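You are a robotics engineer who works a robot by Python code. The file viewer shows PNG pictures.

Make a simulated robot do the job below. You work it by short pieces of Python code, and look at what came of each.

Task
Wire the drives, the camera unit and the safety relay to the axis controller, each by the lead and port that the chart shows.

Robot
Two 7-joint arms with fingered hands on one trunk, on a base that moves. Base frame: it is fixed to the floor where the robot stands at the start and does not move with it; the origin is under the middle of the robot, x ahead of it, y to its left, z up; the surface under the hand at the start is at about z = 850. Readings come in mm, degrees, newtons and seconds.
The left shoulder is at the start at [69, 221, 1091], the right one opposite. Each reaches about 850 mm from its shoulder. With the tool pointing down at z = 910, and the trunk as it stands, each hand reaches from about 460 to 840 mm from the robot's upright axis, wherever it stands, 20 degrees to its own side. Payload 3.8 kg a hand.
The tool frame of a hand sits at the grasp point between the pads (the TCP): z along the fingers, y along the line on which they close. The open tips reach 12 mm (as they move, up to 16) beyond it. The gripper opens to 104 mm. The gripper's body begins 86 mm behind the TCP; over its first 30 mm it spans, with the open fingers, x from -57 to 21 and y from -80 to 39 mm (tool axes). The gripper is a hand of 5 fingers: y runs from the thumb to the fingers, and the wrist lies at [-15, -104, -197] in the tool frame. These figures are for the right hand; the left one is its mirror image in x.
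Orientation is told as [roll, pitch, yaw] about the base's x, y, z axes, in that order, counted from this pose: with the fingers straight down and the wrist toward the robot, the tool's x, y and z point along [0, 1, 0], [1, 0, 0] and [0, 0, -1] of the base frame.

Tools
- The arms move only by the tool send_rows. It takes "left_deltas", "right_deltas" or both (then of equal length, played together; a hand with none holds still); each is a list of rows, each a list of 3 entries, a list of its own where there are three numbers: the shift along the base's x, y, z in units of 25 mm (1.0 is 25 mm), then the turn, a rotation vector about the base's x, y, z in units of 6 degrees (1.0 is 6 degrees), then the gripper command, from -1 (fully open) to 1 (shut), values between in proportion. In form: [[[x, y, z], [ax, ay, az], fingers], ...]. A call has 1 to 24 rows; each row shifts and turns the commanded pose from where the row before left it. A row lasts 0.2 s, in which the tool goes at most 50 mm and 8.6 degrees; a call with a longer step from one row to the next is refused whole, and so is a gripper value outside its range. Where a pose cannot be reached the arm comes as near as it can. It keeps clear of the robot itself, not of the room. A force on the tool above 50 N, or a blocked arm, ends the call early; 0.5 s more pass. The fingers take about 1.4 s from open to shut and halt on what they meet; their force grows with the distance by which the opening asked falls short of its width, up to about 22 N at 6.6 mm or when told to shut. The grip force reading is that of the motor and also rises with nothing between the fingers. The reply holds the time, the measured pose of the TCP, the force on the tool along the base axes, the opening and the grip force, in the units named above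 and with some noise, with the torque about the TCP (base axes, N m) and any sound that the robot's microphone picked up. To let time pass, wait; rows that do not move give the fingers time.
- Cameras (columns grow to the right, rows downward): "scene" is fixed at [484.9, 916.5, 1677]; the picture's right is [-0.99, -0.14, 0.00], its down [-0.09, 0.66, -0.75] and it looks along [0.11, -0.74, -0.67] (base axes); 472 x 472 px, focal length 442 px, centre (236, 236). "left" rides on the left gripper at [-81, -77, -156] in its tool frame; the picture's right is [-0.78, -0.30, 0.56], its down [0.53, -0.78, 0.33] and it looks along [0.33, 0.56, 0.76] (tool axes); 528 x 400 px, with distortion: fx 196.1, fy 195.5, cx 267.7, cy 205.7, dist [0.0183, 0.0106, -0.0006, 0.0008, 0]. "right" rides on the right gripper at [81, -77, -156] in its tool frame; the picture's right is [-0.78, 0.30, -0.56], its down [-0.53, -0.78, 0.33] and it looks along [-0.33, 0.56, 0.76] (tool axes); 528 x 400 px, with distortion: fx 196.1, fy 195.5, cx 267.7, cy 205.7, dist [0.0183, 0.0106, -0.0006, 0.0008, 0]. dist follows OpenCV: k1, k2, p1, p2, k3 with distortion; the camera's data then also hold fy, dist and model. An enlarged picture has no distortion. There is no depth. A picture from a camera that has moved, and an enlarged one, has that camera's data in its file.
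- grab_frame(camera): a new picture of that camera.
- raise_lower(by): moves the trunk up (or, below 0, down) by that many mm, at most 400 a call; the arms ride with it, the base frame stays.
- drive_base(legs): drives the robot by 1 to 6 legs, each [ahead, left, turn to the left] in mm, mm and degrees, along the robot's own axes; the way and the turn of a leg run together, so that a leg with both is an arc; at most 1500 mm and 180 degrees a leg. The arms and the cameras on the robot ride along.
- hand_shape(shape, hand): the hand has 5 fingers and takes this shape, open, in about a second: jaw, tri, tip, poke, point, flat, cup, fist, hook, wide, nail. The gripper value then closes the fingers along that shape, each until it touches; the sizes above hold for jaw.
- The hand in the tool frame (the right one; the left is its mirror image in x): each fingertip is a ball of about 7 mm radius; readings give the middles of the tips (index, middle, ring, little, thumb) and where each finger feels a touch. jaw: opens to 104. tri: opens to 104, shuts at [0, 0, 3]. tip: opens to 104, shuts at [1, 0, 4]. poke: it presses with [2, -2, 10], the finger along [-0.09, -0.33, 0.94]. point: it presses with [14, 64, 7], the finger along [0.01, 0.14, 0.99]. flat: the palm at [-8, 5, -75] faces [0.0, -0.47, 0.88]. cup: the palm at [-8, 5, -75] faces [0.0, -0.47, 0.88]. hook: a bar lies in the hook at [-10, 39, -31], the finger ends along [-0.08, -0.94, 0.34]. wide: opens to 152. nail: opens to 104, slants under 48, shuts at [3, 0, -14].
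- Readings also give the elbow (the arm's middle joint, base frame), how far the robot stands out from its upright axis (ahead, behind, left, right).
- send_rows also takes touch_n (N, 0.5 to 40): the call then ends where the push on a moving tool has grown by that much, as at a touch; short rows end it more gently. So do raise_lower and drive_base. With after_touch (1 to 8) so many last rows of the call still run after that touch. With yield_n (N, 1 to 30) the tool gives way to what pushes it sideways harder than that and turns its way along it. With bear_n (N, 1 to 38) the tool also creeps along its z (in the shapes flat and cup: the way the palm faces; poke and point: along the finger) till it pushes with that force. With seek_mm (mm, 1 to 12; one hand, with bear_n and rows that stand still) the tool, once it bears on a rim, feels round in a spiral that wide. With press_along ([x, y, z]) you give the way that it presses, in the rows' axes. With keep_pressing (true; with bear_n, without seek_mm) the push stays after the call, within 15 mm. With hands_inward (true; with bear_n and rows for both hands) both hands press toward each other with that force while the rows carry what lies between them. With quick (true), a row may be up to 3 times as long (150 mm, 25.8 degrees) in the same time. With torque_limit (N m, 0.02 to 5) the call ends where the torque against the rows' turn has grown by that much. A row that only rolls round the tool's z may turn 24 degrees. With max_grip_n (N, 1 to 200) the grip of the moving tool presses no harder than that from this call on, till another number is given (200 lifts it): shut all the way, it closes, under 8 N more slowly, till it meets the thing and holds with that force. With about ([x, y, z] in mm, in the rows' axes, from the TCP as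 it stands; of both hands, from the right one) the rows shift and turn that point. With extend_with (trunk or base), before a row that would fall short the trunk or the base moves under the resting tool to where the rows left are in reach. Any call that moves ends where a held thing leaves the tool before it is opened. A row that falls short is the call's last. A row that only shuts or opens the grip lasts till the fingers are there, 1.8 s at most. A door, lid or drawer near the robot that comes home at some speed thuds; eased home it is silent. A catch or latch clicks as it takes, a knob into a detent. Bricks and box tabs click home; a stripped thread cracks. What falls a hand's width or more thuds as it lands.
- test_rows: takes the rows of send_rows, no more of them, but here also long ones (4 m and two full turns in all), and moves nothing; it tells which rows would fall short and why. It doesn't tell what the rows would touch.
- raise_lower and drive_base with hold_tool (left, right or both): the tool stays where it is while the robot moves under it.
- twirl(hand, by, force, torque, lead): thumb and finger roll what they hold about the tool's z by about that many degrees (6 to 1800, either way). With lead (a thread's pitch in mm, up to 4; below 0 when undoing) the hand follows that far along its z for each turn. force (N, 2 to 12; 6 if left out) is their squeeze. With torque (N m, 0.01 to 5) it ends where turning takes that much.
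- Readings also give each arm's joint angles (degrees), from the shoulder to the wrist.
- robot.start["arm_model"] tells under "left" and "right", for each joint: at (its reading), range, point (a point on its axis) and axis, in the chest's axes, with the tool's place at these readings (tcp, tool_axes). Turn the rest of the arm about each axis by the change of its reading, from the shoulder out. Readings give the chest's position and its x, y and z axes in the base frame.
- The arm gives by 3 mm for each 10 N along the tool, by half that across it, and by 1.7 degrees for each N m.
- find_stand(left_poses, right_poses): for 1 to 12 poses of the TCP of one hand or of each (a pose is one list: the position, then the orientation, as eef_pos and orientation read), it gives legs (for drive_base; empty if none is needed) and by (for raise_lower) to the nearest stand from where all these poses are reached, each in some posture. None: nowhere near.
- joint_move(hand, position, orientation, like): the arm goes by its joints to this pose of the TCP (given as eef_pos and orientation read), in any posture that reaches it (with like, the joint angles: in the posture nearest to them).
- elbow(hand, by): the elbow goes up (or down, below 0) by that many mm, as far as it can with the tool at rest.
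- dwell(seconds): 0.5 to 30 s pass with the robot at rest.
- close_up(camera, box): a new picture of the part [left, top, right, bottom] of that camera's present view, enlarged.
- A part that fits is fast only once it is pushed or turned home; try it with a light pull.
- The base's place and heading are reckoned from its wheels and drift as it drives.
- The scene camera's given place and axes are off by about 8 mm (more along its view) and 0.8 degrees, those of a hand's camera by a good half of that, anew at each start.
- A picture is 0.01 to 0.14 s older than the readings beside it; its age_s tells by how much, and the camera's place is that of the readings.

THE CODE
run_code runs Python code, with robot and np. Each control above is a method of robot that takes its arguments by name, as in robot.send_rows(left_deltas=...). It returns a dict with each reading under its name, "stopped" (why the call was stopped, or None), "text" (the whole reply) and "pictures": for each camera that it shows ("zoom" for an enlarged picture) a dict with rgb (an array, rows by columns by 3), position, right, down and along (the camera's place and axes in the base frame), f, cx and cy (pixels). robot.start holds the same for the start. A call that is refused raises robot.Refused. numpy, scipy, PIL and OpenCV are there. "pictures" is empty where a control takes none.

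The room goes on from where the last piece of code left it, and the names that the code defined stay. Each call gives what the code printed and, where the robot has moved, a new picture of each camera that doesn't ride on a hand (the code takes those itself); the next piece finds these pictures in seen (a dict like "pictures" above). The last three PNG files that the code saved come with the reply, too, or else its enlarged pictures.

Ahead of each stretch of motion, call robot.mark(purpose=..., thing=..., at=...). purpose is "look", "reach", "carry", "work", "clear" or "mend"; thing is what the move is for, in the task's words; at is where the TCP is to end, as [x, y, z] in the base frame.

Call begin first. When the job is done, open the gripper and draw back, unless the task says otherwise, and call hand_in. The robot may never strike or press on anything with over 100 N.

Request:
begin()

```text
The code runs in /workdir/runs/start0.
time: 0.0
left_eef_pos: [420.3, 254.4, 1228.8]
left_orientation: [-0.1, 0.0, 0.0]
left_force: [-0.6, -0.1, 0.0]
left_moment: [0.0, -0.01, 0.0]
left_gripper_width: 103.6
left_grip_force: 0.0
left_shape: jaw
left_fingertips: [[-5.8, 57.8, 3.0], [10.6, 59.0, 3.8], [28.1, 60.3, -0.2], [42.7, 57.3, -19.0], [0.0, -58.8, 2.3]]
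left_joint angles: [126.4, 59.3, -54.8, 106.5, 90.7, -115.2, 45.5]
left_elbow: [214.3, 460.4, 1177.5]
right_eef_pos: [458.1, -142.0, 1190.5]
right_orientation: [-0.1, 0.0, -0.1]
right_force: [-0.5, 0.5, -0.4]
right_moment: [0.0, 0.02, -0.02]
right_gripper_width: 103.7
right_grip_force: 0.0
right_shape: jaw
right_fingertips: [[5.6, 57.5, 1.9], [-10.5, 58.8, 4.3], [-27.9, 59.3, 0.0], [-42.9, 57.4, -18.8], [0.7, -59.1, 2.4]]
right_joint angles: [117.6, 41.5, -53.5, 107.4, 80.3, -115.2, 58.6]
right_elbow: [291.2, -400.1, 1170.6]
trunk travel left (down, up): [-175.0, 281.0]
robot x, y, heading: [0.9, 1.4, -0.1]
stands out: [534.0, 316.0, 537.0, 474.0]
chest position: [30.1, -0.7, 1098.4]
chest axes: [[0.9785, 0.0, -0.2062], [0.0, 1.0, 0.0], [0.2062, 0.0, 0.9785]]
at 0 s; pictures: scene
```

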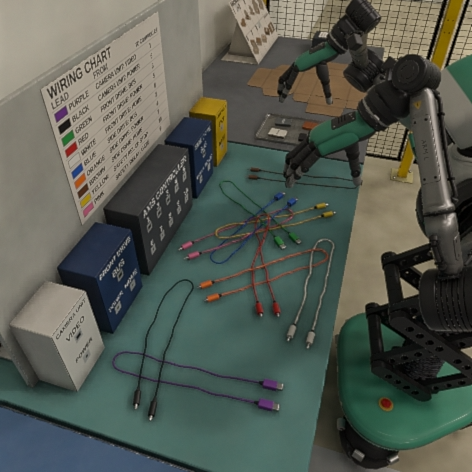

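```python
import numpy as np, cv2
from PIL import Image
print(robot.start.keys())
def save(p,name,scale=1):
    im=Image.fromarray(p['rgb'] if isinstance(p,dict) else p)
    if scale!=1: im=im.resize((int(im.width*scale),int(im.height*scale)),Image.LANCZOS)
    im.save(name)
r=robot.close_up(camera='scene',box=[30,10,190,230]); print(r['text']); z=r['pictures']['zoom']; print(z['rgb'].shape); save(z,'chart.png')
r=robot.grab_frame(camera='left'); print(r['pictures'].keys()); L0=r['pictures']['left']; save(L0,'l.png',2)
r=robot.grab_frame(camera='right'); R0=r['pictures']['right']; save(R0,'r.png',2)
print({k:v for k,v in L0.items() if k!='rgb'})
print(robot.start['arm_model'])
```

```text
dict_keys(['stopped', 'text', 'time', 'left_eef_pos', 'left_orientation', 'left_force', 'left_moment', 'left_gripper_width', 'left_grip_force', 'left_shape', 'left_fingertips', 'left_joint angles', 'left_elbow', 'right_eef_pos', 'right_orientation', 'right_force', 'right_moment', 'right_gripper_width', 'right_grip_force', 'right_shape', 'right_fingertips', 'right_joint angles', 'right_elbow', 'trunk travel left (down, up)', 'robot x, y, heading', 'stands out', 'chest position', 'chest axes', 'pictures', 'arm_model'])
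2.15 times; it has an f, cx and cy of its own
(472, 472, 3)
dict_keys(['left'])
{'position': array([ 342.1,  172.4, 1383. ]), 'right': array([-0.2976, -0.7761, -0.5559]), 'down': array([-0.7773,  0.5351, -0.3311]), 'along': array([ 0.5544,  0.3335, -0.7625]), 'f': 196.1, 'cx': 267.7, 'cy': 205.7, 'fy': 195.5, 'dist': array([ 0.0183,  0.0106, -0.0006,  0.0008,  0.    ]), 'model': 'radial', 'age_s': 0.02}
{'left': {'at': [126.42, 59.33, -54.84, 106.54, 90.73, -115.17, 45.46], 'range': [[-66.0, 170.0], [-23.0, 147.0], [-147.0, 147.0], [2.0, 144.0], [-164.0, 164.0], [-115.0, 115.0], [-172.0, 172.0]], 'point': [[39.7, 152.0, 0.2], [39.7, 221.1, 0.2], [75.6, 296.4, 26.8], [166.1, 459.9, 114.8], [189.9, 413.1, 210.3], [211.6, 269.3, 379.4], [253.1, 269.3, 343.3]], 'axis': [[0.0, -1.0, 0.0], [-0.594, 0.0, 0.8045], [-0.4104, -0.8601, -0.303], [0.8841, -0.2937, -0.3636], [-0.0976, 0.6447, -0.7582], [-0.4684, -0.7019, -0.5366], [-0.7532, -0.0002, 0.6577]], 'slides': [False, False, False, False, False, False, False], 'tcp': [354.4, 254.3, 207.9], 'tool_axes': [[-0.0007, 1.0, -0.0004], [0.9786, 0.0007, 0.2057], [0.2057, -0.0003, -0.9786]]}, 'right': {'at': [117.58, 41.46, -53.54, 107.38, 80.32, -115.17, 58.64], 'range': [[-66.0, 170.0], [-23.0, 147.0], [-147.0, 147.0], [2.0, 144.0], [-164.0, 164.0], [-115.0, 115.0], [-172.0, 172.0]], 'point': [[39.7, -152.1, 0.2], [39.7, -221.1, 0.2], [97.8, -279.2, 30.6], [239.4, -396.7, 124.4], [258.8, -328.9, 207.7], [256.4, -156.6, 349.2], [297.8, -156.6, 313.0]], 'axis': [[0.0, -1.0, 0.0], [0.4633, 0.0, -0.8862], [0.6641, -0.6622, 0.3471], [-0.7213, -0.4454, 0.5304], [-0.0107, 0.7729, 0.6345], [0.5614, -0.5204, 0.6434], [0.7535, -0.0001, -0.6575]], 'slides': [False, False, False, False, False, False, False], 'tcp': [399.2, -141.6, 177.7], 'tool_axes':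 [[0.0, 1.0, -0.0001], [0.9785, 0.0, 0.206], [0.206, -0.0001, -0.9785]]}}
at 0 s; pictures: chart.png, l.png, r.png
```

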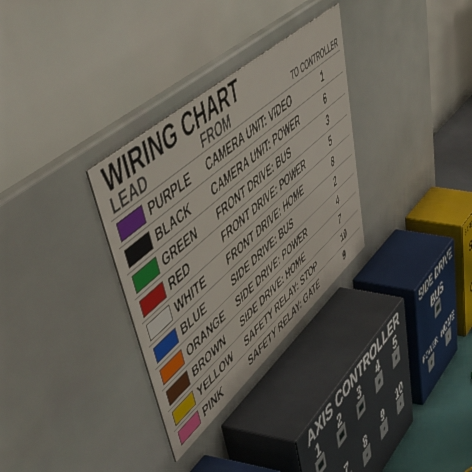

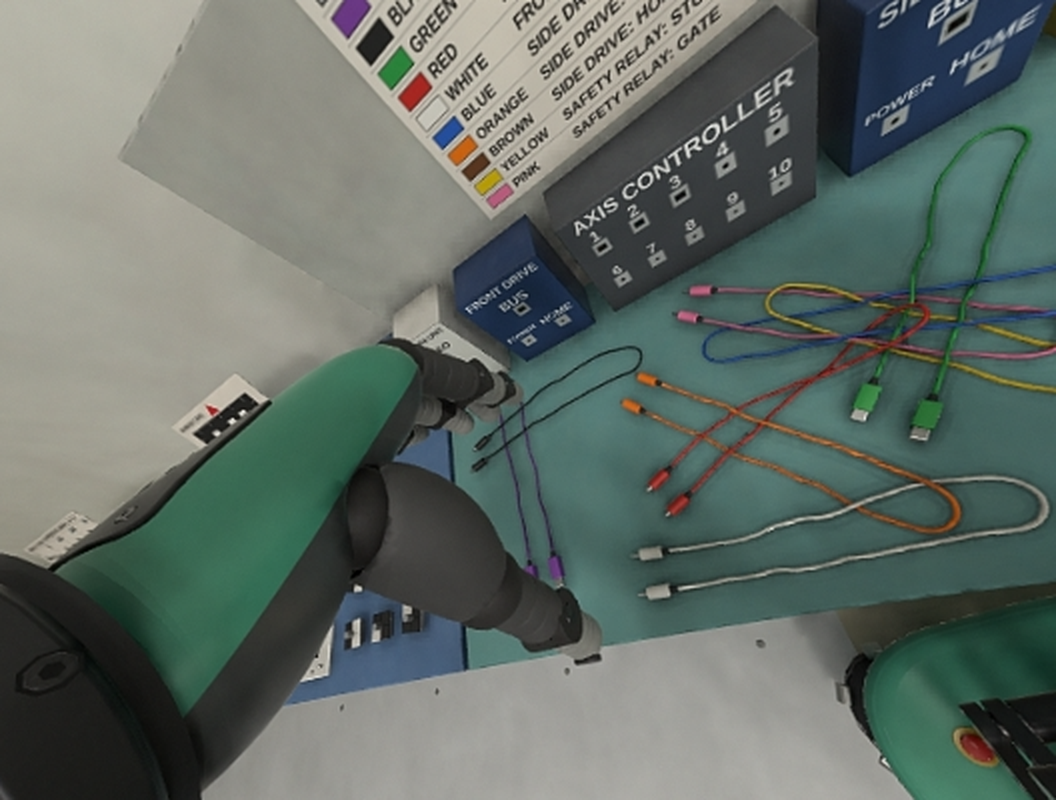

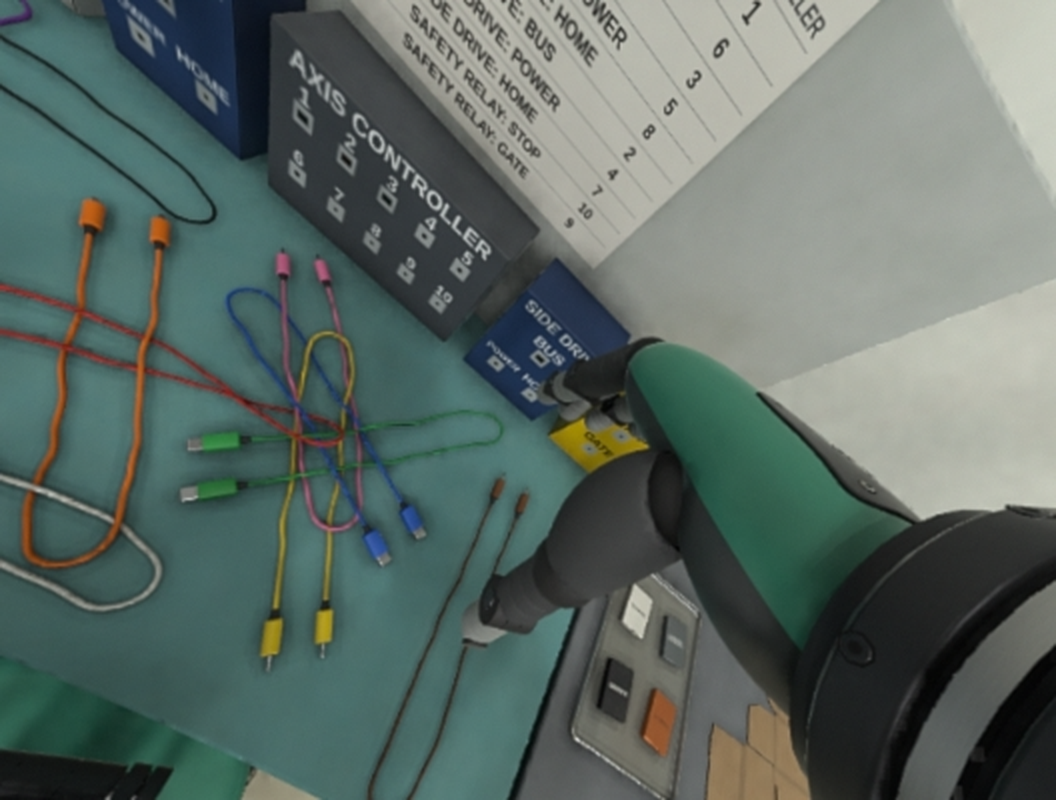

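```python
def cu(cam,box,name=None,scale=1):
    r=robot.close_up(camera=cam,box=box); z=r['pictures']['zoom']
    if name: save(z,name,scale)
    return z
S0=robot.grab_frame(camera='scene')['pictures']['scene']
print({k:v for k,v in S0.items() if k!='rgb'})
a=cu('scene',[40,20,180,160],'a.png',2)
b=cu('scene',[60,90,180,210],'b.png',2)
c=cu('right',[170,0,440,140],'c.png',2)
print({k:v for k,v in c.items() if k!='rgb'},c['rgb'].shape)
```

```text
{'position': array([ 484.9,  916.5, 1677. ]), 'right': array([-0.9899, -0.1416,  0.    ]), 'down': array([-0.0942,  0.6585, -0.7467]), 'along': array([ 0.1057, -0.7392, -0.6652]), 'f': 441.5, 'cx': 236.0, 'cy': 236.0, 'age_s': 0.021}
{'position': array([ 380.3,  -60.1, 1346. ]), 'right': array([ 0.2977, -0.7763,  0.5556]), 'down': array([-0.7773, -0.535 , -0.3311]), 'along': array([ 0.5544, -0.3332, -0.7627]), 'f': 390.5, 'cx': 193.2, 'cy': 398.0, 'age_s': 0.045} (399, 528, 3)
at 0 s; pictures: a.png, b.png, c.png
```

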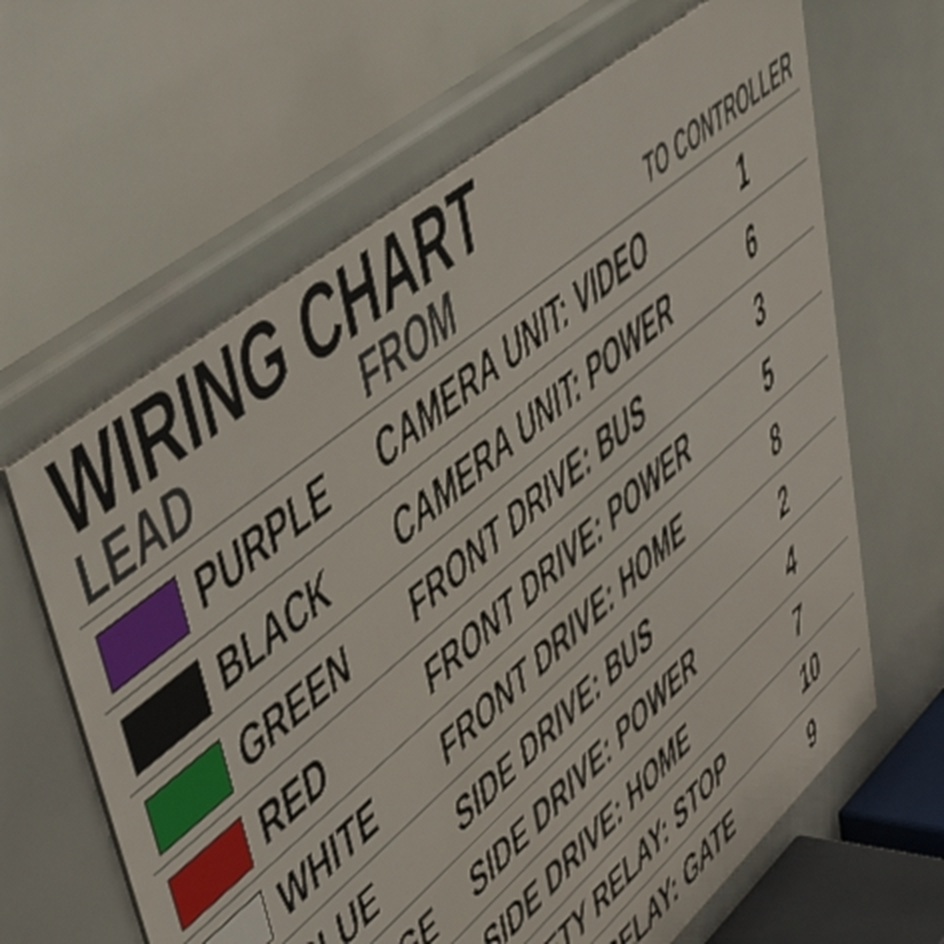

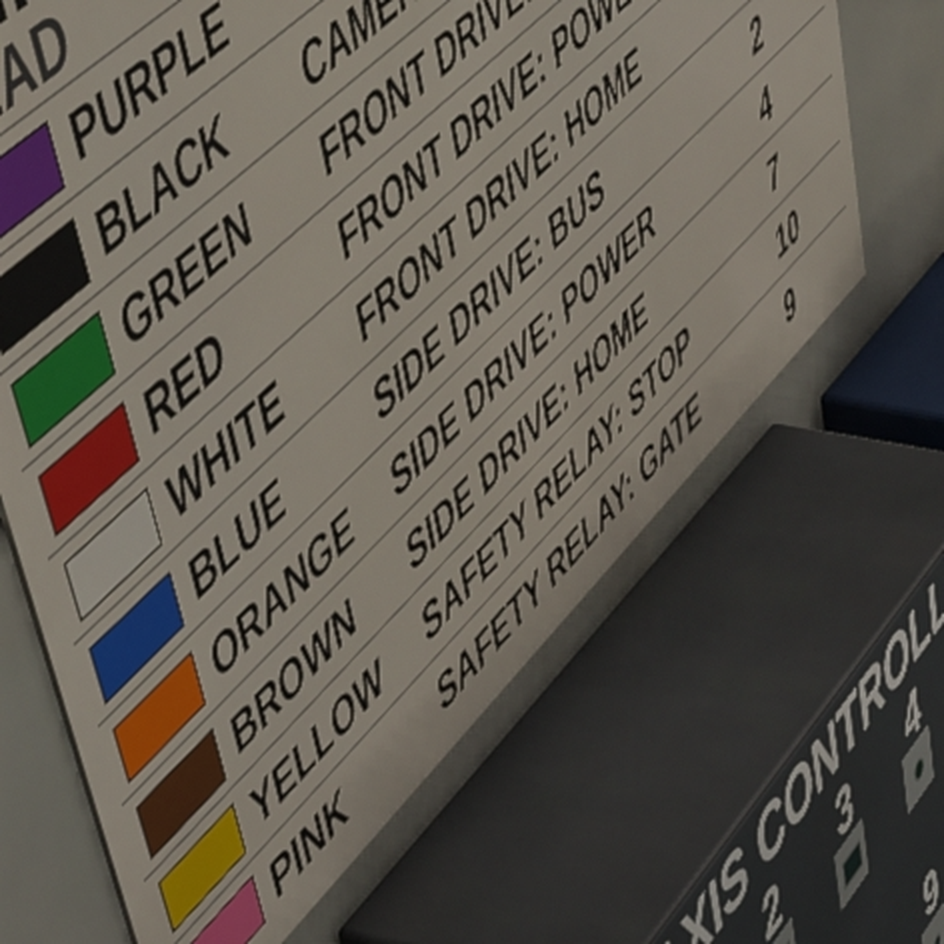

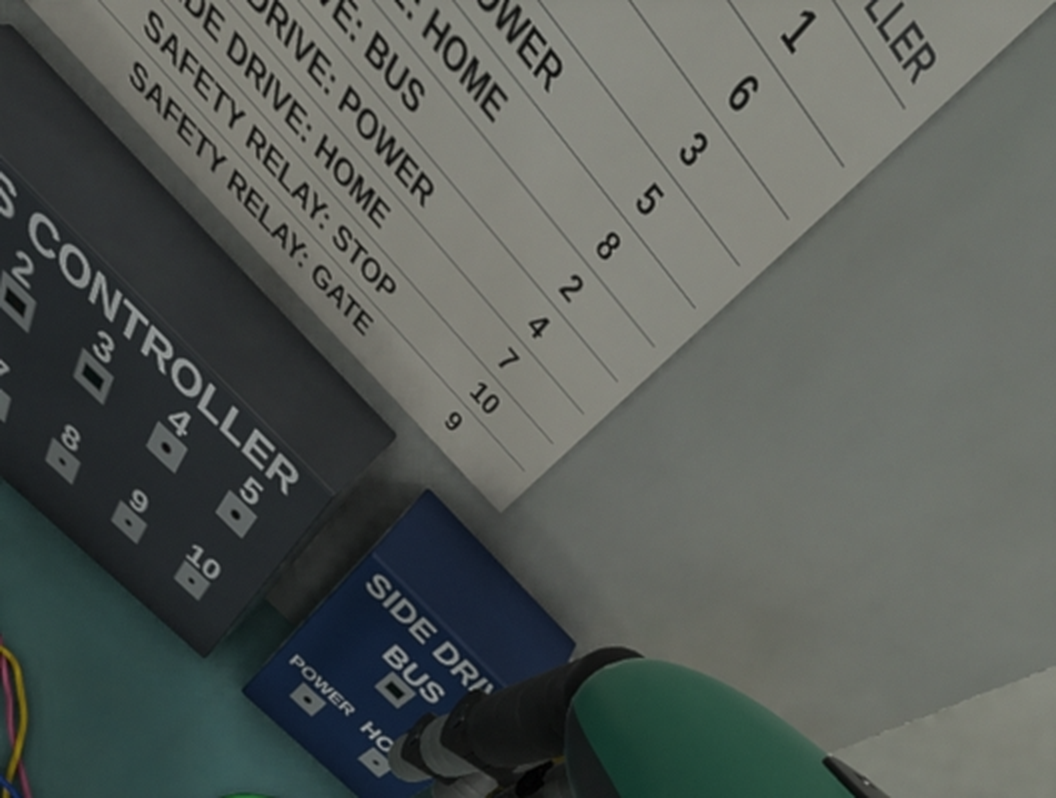

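```python
a=cu('left',[280,30,412,160],'a.png',2)
b=cu('left',[200,110,310,195],'b.png',2)
c=cu('left',[400,0,528,96],'c.png',2)
```

```text
at 0 s; pictures: a.png, b.png, c.png
```

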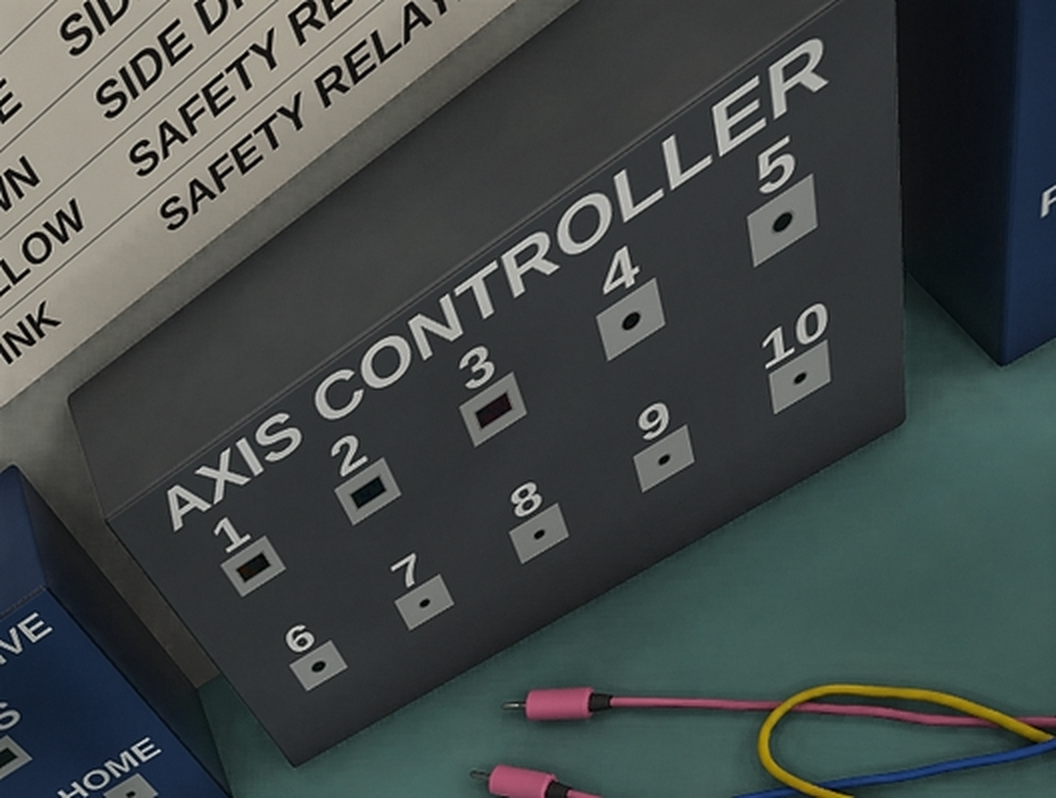

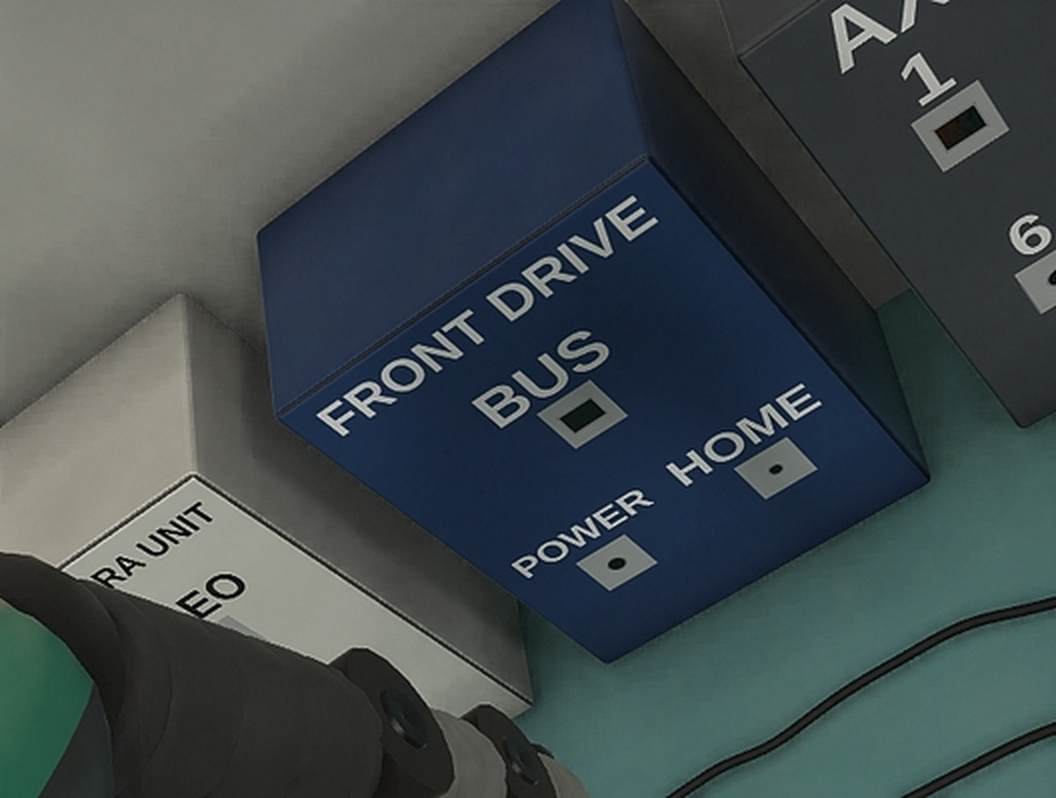

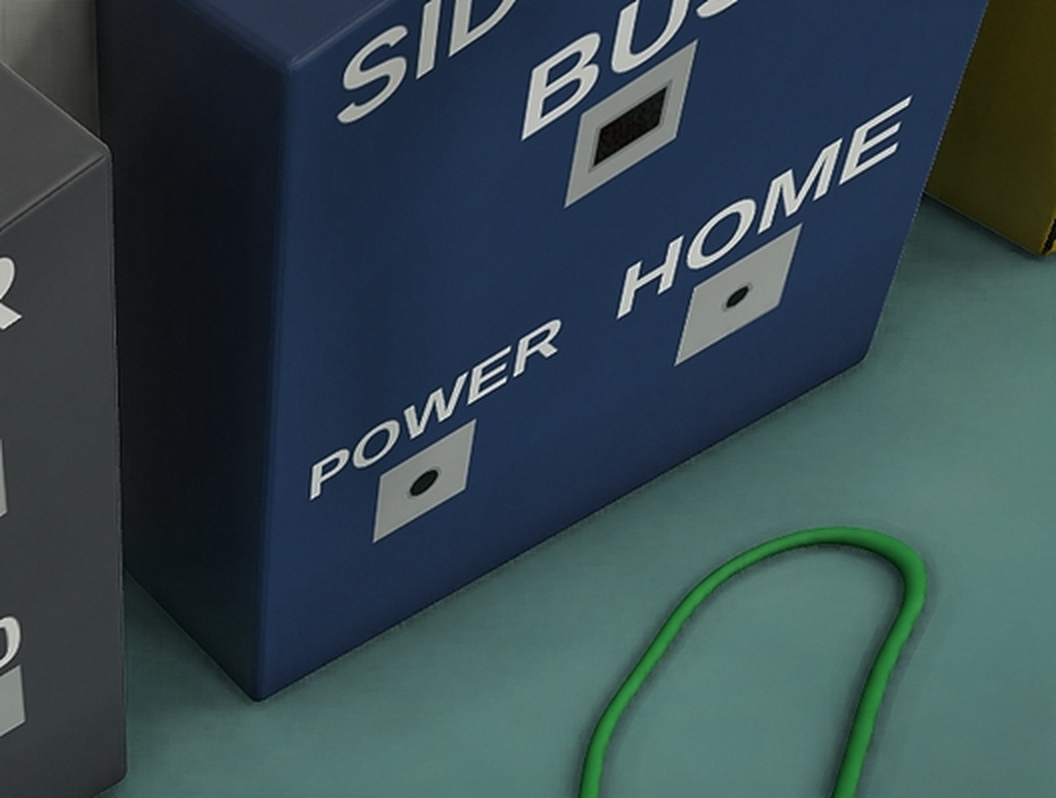

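```python
a=cu('right',[70,110,270,340],'a.png',2)
b=cu('left',[300,120,528,310],'b.png',2)
c=cu('scene',[170,150,370,350],'c.png',2)
```

```text
at 0 s; pictures: a.png, b.png, c.png
```

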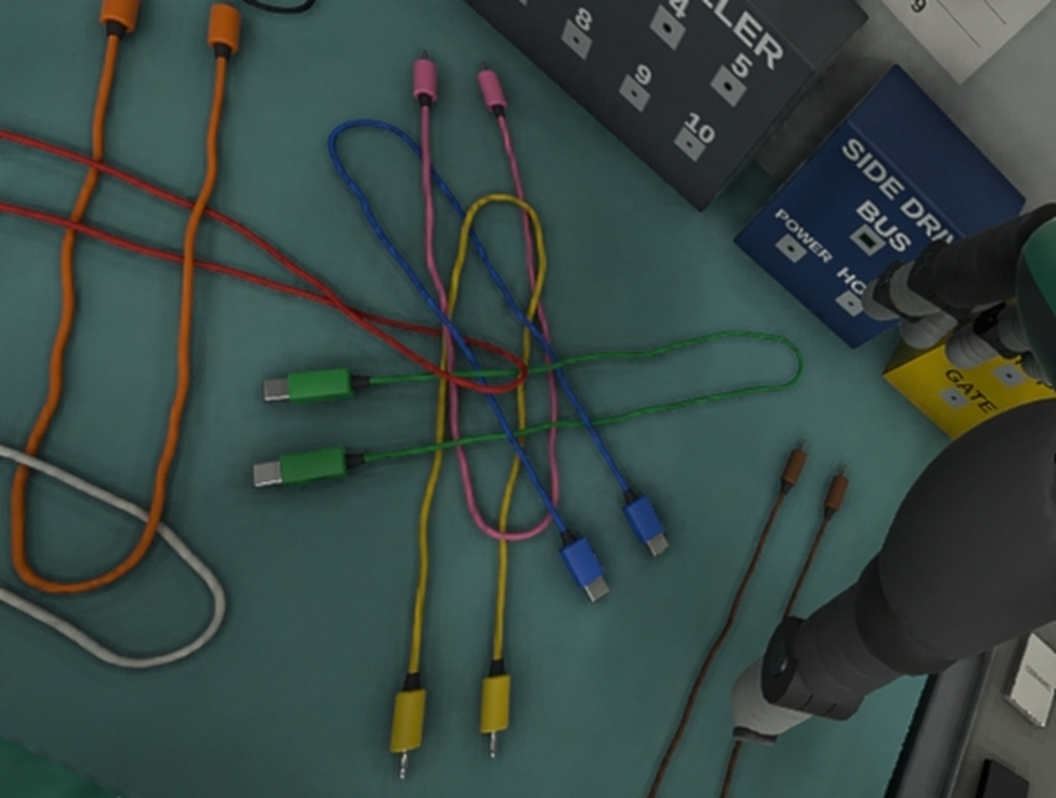

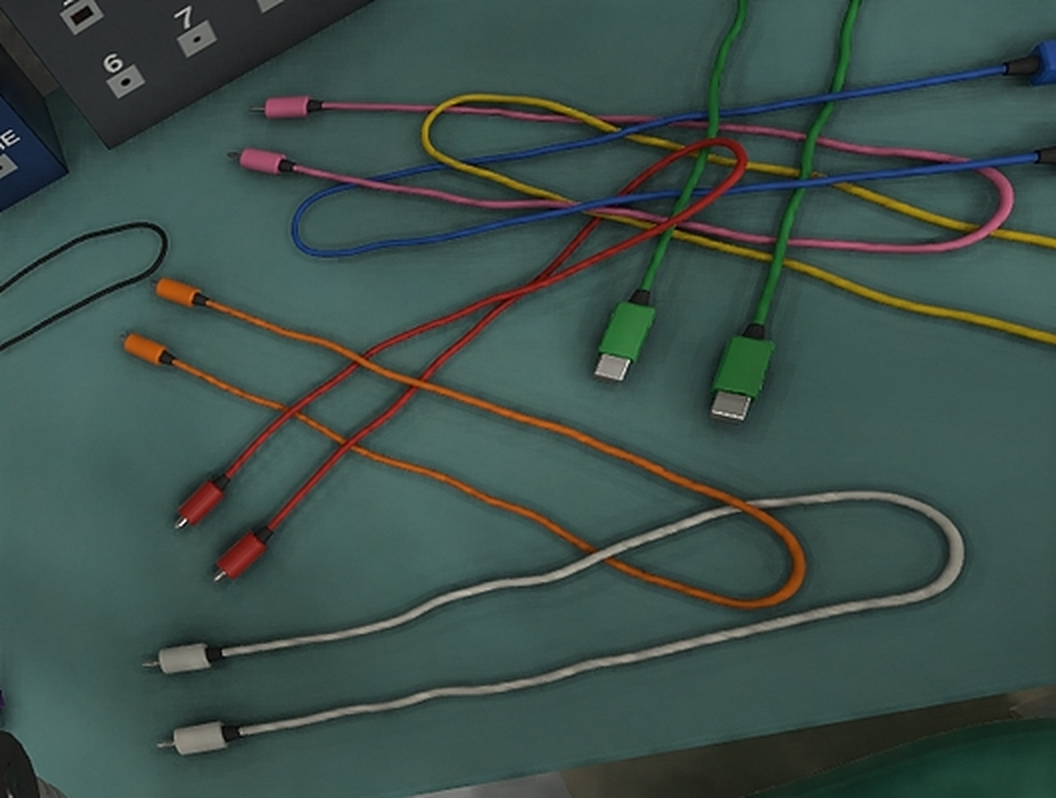

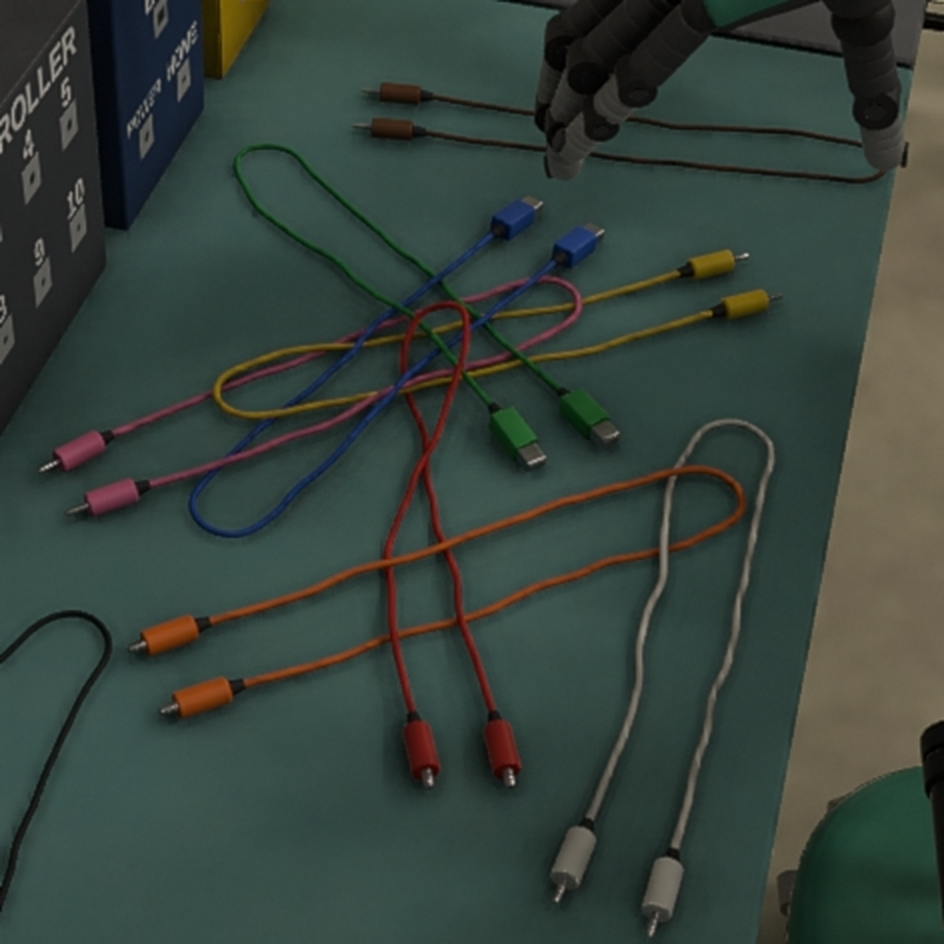

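```python
from scipy.spatial.transform import Rotation as Rot
from scipy.optimize import least_squares
np.set_printoptions(precision=1,suppress=True,linewidth=160)
def camR(p): 
    M=np.array([p['right'],p['down'],p['along']],float)
    U,_,Vt=np.linalg.svd(M); return U@Vt
def proj(p,X):
    X=np.atleast_2d(X).astype(float); c=(X-p['position'])@camR(p).T
    x=c[:,0]/c[:,2]; y=c[:,1]/c[:,2]
    if p.get('dist') is not None:
        k1,k2,p1,p2,k3=p['dist']; r2=x*x+y*y; s=1+k1*r2+k2*r2*r2+k3*r2**3
        x,y=x*s+2*p1*x*y+p2*(r2+2*x*x), y*s+p1*(r2+2*y*y)+2*p2*x*y
    return np.c_[p['f']*x+p['cx'],p.get('fy',p['f'])*y+p['cy']]
def ray(p,uv):
    uv=np.array(uv,float)
    if p.get('dist') is not None:
        K=np.array([[p['f'],0,p['cx']],[0,p.get('fy',p['f']),p['cy']],[0,0,1]])
        x,y=cv2.undistortPoints(uv.reshape(1,1,2),K,np.array(p['dist'],float)).ravel()
    else: x=(uv[0]-p['cx'])/p['f']; y=(uv[1]-p['cy'])/p.get('fy',p['f'])
    d=camR(p).T@np.array([x,y,1]); return d/np.linalg.norm(d)
def onz(p,uv,z):
    d=ray(p,uv); return p['position']+d*(z-p['position'][2])/d[2]
def onplane(p,uv,P0,n):
    d=ray(p,uv); return p['position']+d*np.dot(np.array(P0)-p['position'],n)/np.dot(d,n)
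def tri(obs):
    A=np.zeros((3,3)); b=np.zeros(3)
    for p,uv in obs:
        d=ray(p,uv); M=np.eye(3)-np.outer(d,d); A+=M; b+=M@p['position']
    X=np.linalg.solve(A,b)
    res=[np.linalg.norm(np.cross(X-p['position'],ray(p,uv))) for p,uv in obs]
    return X,np.array(res)
Lp={1:(601,246),2:(639,221),3:(680,195),4:(726,165),5:(777,131),6:(622,279),7:(657,258),8:(695,235),9:(736,210),10:(782,182),'sB':(957,25),'sP':(895,120),'sH':(984,67),'fH':(562,320),'fP':(529,340),'fB':(521,308)}
Rp={1:(303,115),2:(346,159),3:(387,198),4:(425,234),5:(460,268),6:(297,173),7:(336,208),8:(372,241),9:(406,272),10:(438,301),'sB':(541,357),'sP':(496,364),'sH':(531,395),'fH':(207,97),'fP':(142,38)}
for k in Lp:
    if k in Rp: print(k,*tri([(L0,np.array(Lp[k])/2-.25),(R0,np.array(Rp[k])/2-.25)]))
for nm,l,r_ in [('green1',(866,400),(220,441)),('green2',(927,415),(215,489)),('pink1',(702,290),(322,270)),('pink2',(688,317),(284,264)),('or1',(648,379),(160,231)),('or2',(632,406),(92,213)),('ctlBL',(613,309),(269,183)),('ctlBR',(815,199),(446,340)),('ctlTL',(549,219),(272,52))]:
    print(nm,*tri([(L0,np.array(l)/2),(R0,np.array(r_)/2)]))
for uv in [(0,400),(305,472),(365,155),(205,140),(340,290)]: print(uv,onz(S0,uv,850))
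a=cu('scene',[0,270,130,400],'a.png',2)
b=cu('scene',[150,85,250,205],'b.png',2)
c=cu('scene',[100,270,300,440],'c.png',2)
```

```text
1 [795.4 161.1 988.1] [4.7 4.7]
2 [781.6 105.8 991.4] [5.2 5.2]
3 [772.8  52.2 991.1] [4.1 4.1]
4 [762.1  -1.4 993.1] [3.2 3.2]
5 [751.6 -54.  994.7] [3. 3.]
6 [796.3 161.7 910.1] [4.9 4.9]
7 [784.  106.2 914.2] [4. 4.]
8 [771.7  51.9 918.2] [3.7 3.7]
9 [761.7  -1.4 920.1] [3.4 3.4]
10 [750.2 -54.  923.6] [2.9 2.9]
sB [ 727.4 -199.1  979.5] [1.6 1.6]
sP [ 732.  -165.9  910.9] [4.5 4.5]
sH [ 720.9 -233.8  910.6] [3. 3.]
fH [819.5 277.1 895.2] [5.1 5.1]
fP [831.2 346.8 893.8] [5.4 5.4]
green1 [482.3  34.6 866.4] [0.5 0.5]
green2 [442.1   9.7 871.1] [1.2 1.2]
pink1 [724.2  81.1 867.4] [2.5 2.5]
pink2 [705.5 116.7 857.6] [2.2 2.2]
or1 [652.5 211.5 858.1] [2.3 2.3]
or2 [629.3 251.7 857.3] [1.7 1.7]
ctlBL [807.6 199.4 851.1] [5.6 5.6]
ctlBR [755.2 -95.2 852.4] [0.6 0.6]
ctlTL [ 795.8  190.8 1049. ] [25.2 25.2]
(0, 400) [1011.2  549.   850. ]
(305, 472) [407.7 598.5 850. ]
(365, 155) [ 224.6 -494.8  850. ]
(205, 140) [ 806.8 -518.4  850. ]
(340, 290) [333. 160. 850.]
at 0 s; pictures: a.png, b.png, c.png
```

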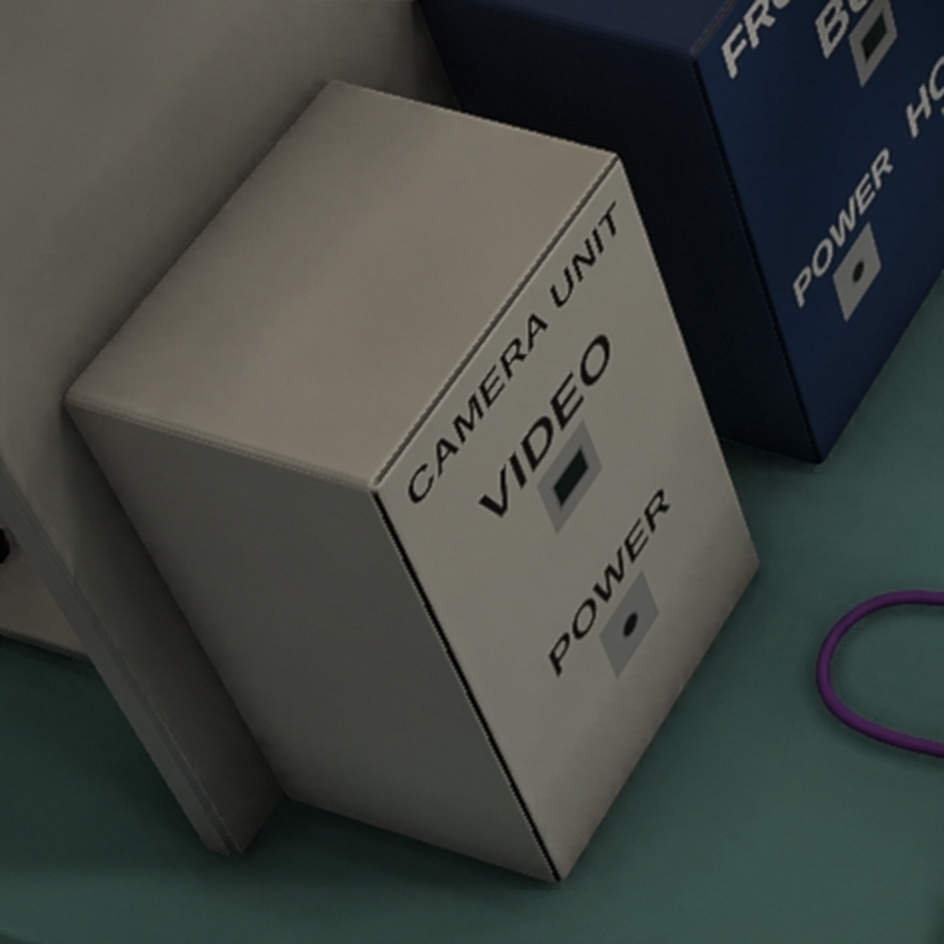

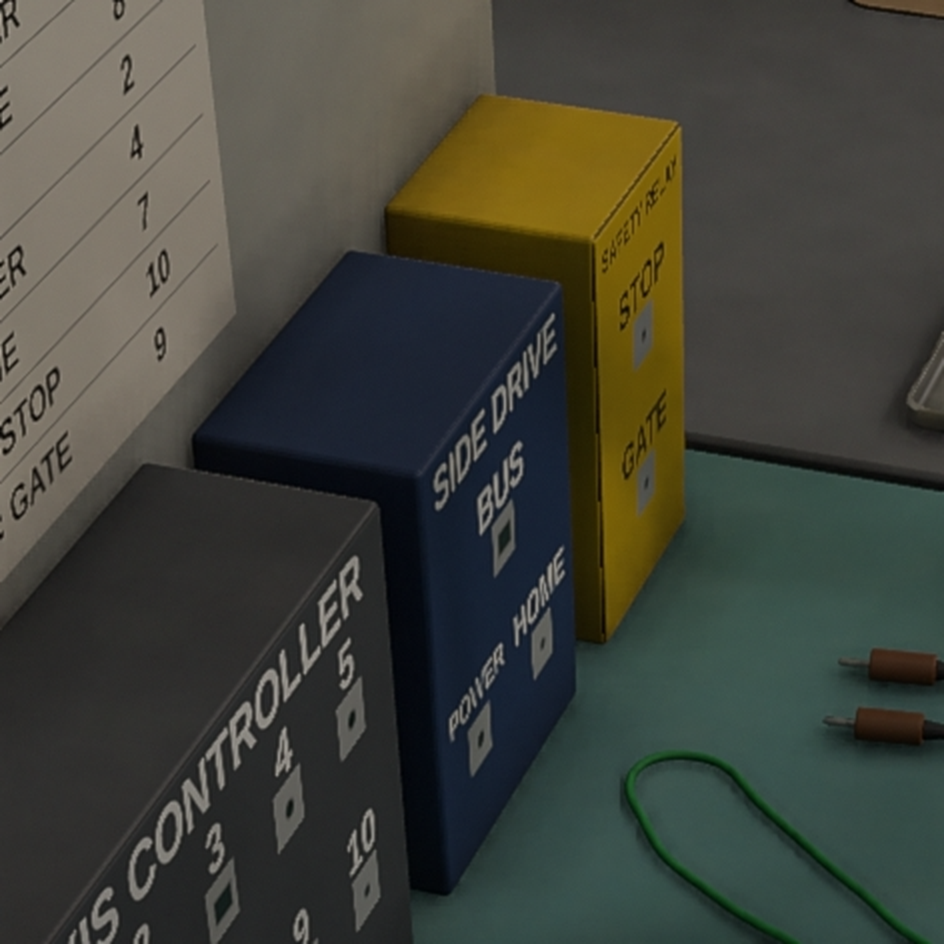

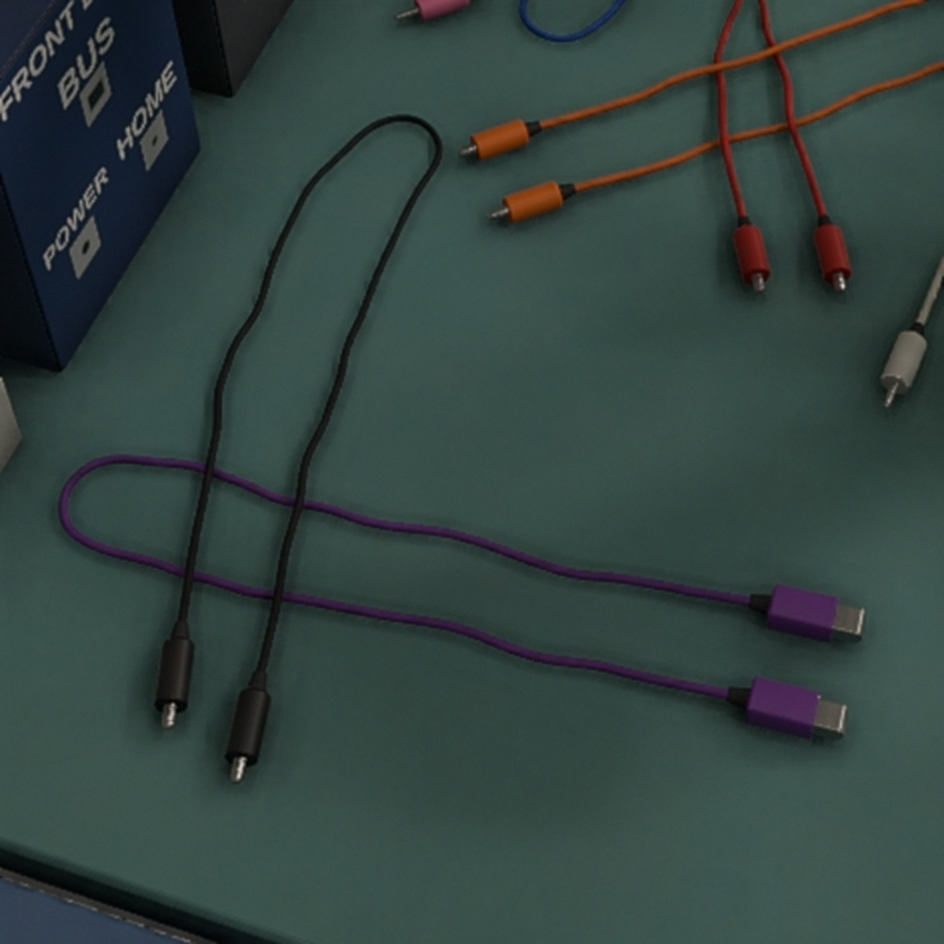

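```python
SZ={'scene':(472,472),'left':(528,400),'right':(528,400)}
def zoom_at(cam,full,X,k=6):
    uv=proj(full,X)[0]; W,H=SZ[cam]; w,h=W/k/2,H/k/2
    u=min(max(uv[0],w),W-w); v=min(max(uv[1],h),H-h)
    return cu(cam,[float(u-w),float(v-h),float(u+w),float(v+h)])
P0={1:[795,161,988],2:[782,106,991],3:[773,52,991],4:[762,-1,993],5:[752,-54,994],6:[796,162,912],7:[784,106,914],8:[772,52,918],9:[762,-1,920],10:[750,-54,923],
 'sB':[727,-199,979],'sP':[732,-166,911],'sH':[721,-234,911],'fH':[819,277,900],'fP':[831,347,900],'fB':[825,312,975]}
nf=np.array([np.cos(np.radians(-11.3)),np.sin(np.radians(-11.3)),0])
for k,uv in {'cV':(0+570/944*130,270+477/944*130),'cP':(630/944*130,270+625/944*130),'rS':(140+643/944*120,85+335/944*120),'rG':(140+646/944*120,85+483/944*120)}.items():
    P0[k]=onplane(S0,uv,P0[3],nf); print(k,P0[k])
FULL={'scene':S0,'left':L0,'right':R0}
Z0={}
for cam in FULL:
    tiles=[]
    for k,X in P0.items():
        uv=proj(FULL[cam],X)[0]
        if not(0<uv[0]<SZ[cam][0] and 0<uv[1]<SZ[cam][1]): continue
        z=zoom_at(cam,FULL[cam],X); Z0[cam,k]=z
        q=proj(z,X)[0].astype(int)
        im=cv2.copyMakeBorder(z['rgb'],100,100,100,100,cv2.BORDER_CONSTANT)
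        t=im[q[1]:q[1]+200,q[0]:q[0]+200].copy()
        if t.shape[:2]!=(200,200): t=np.zeros((200,200,3),np.uint8)
        cv2.putText(t,str(k),(2,16),0,0.6,(255,255,0),1); tiles.append(t)
    while len(tiles)%5: tiles.append(np.zeros((200,200,3),np.uint8))
    save(np.vstack([np.hstack(tiles[i:i+5]) for i in range(0,len(tiles),5)]),cam+'.png')
```

```text
cV [854.6 460.3 972.6]
cP [854.5 460.  903.2]
rS [ 702.9 -298.6 1023.8]
rG [ 703.  -298.1  958.5]
at 0 s; pictures: scene.png, left.png, right.png
```

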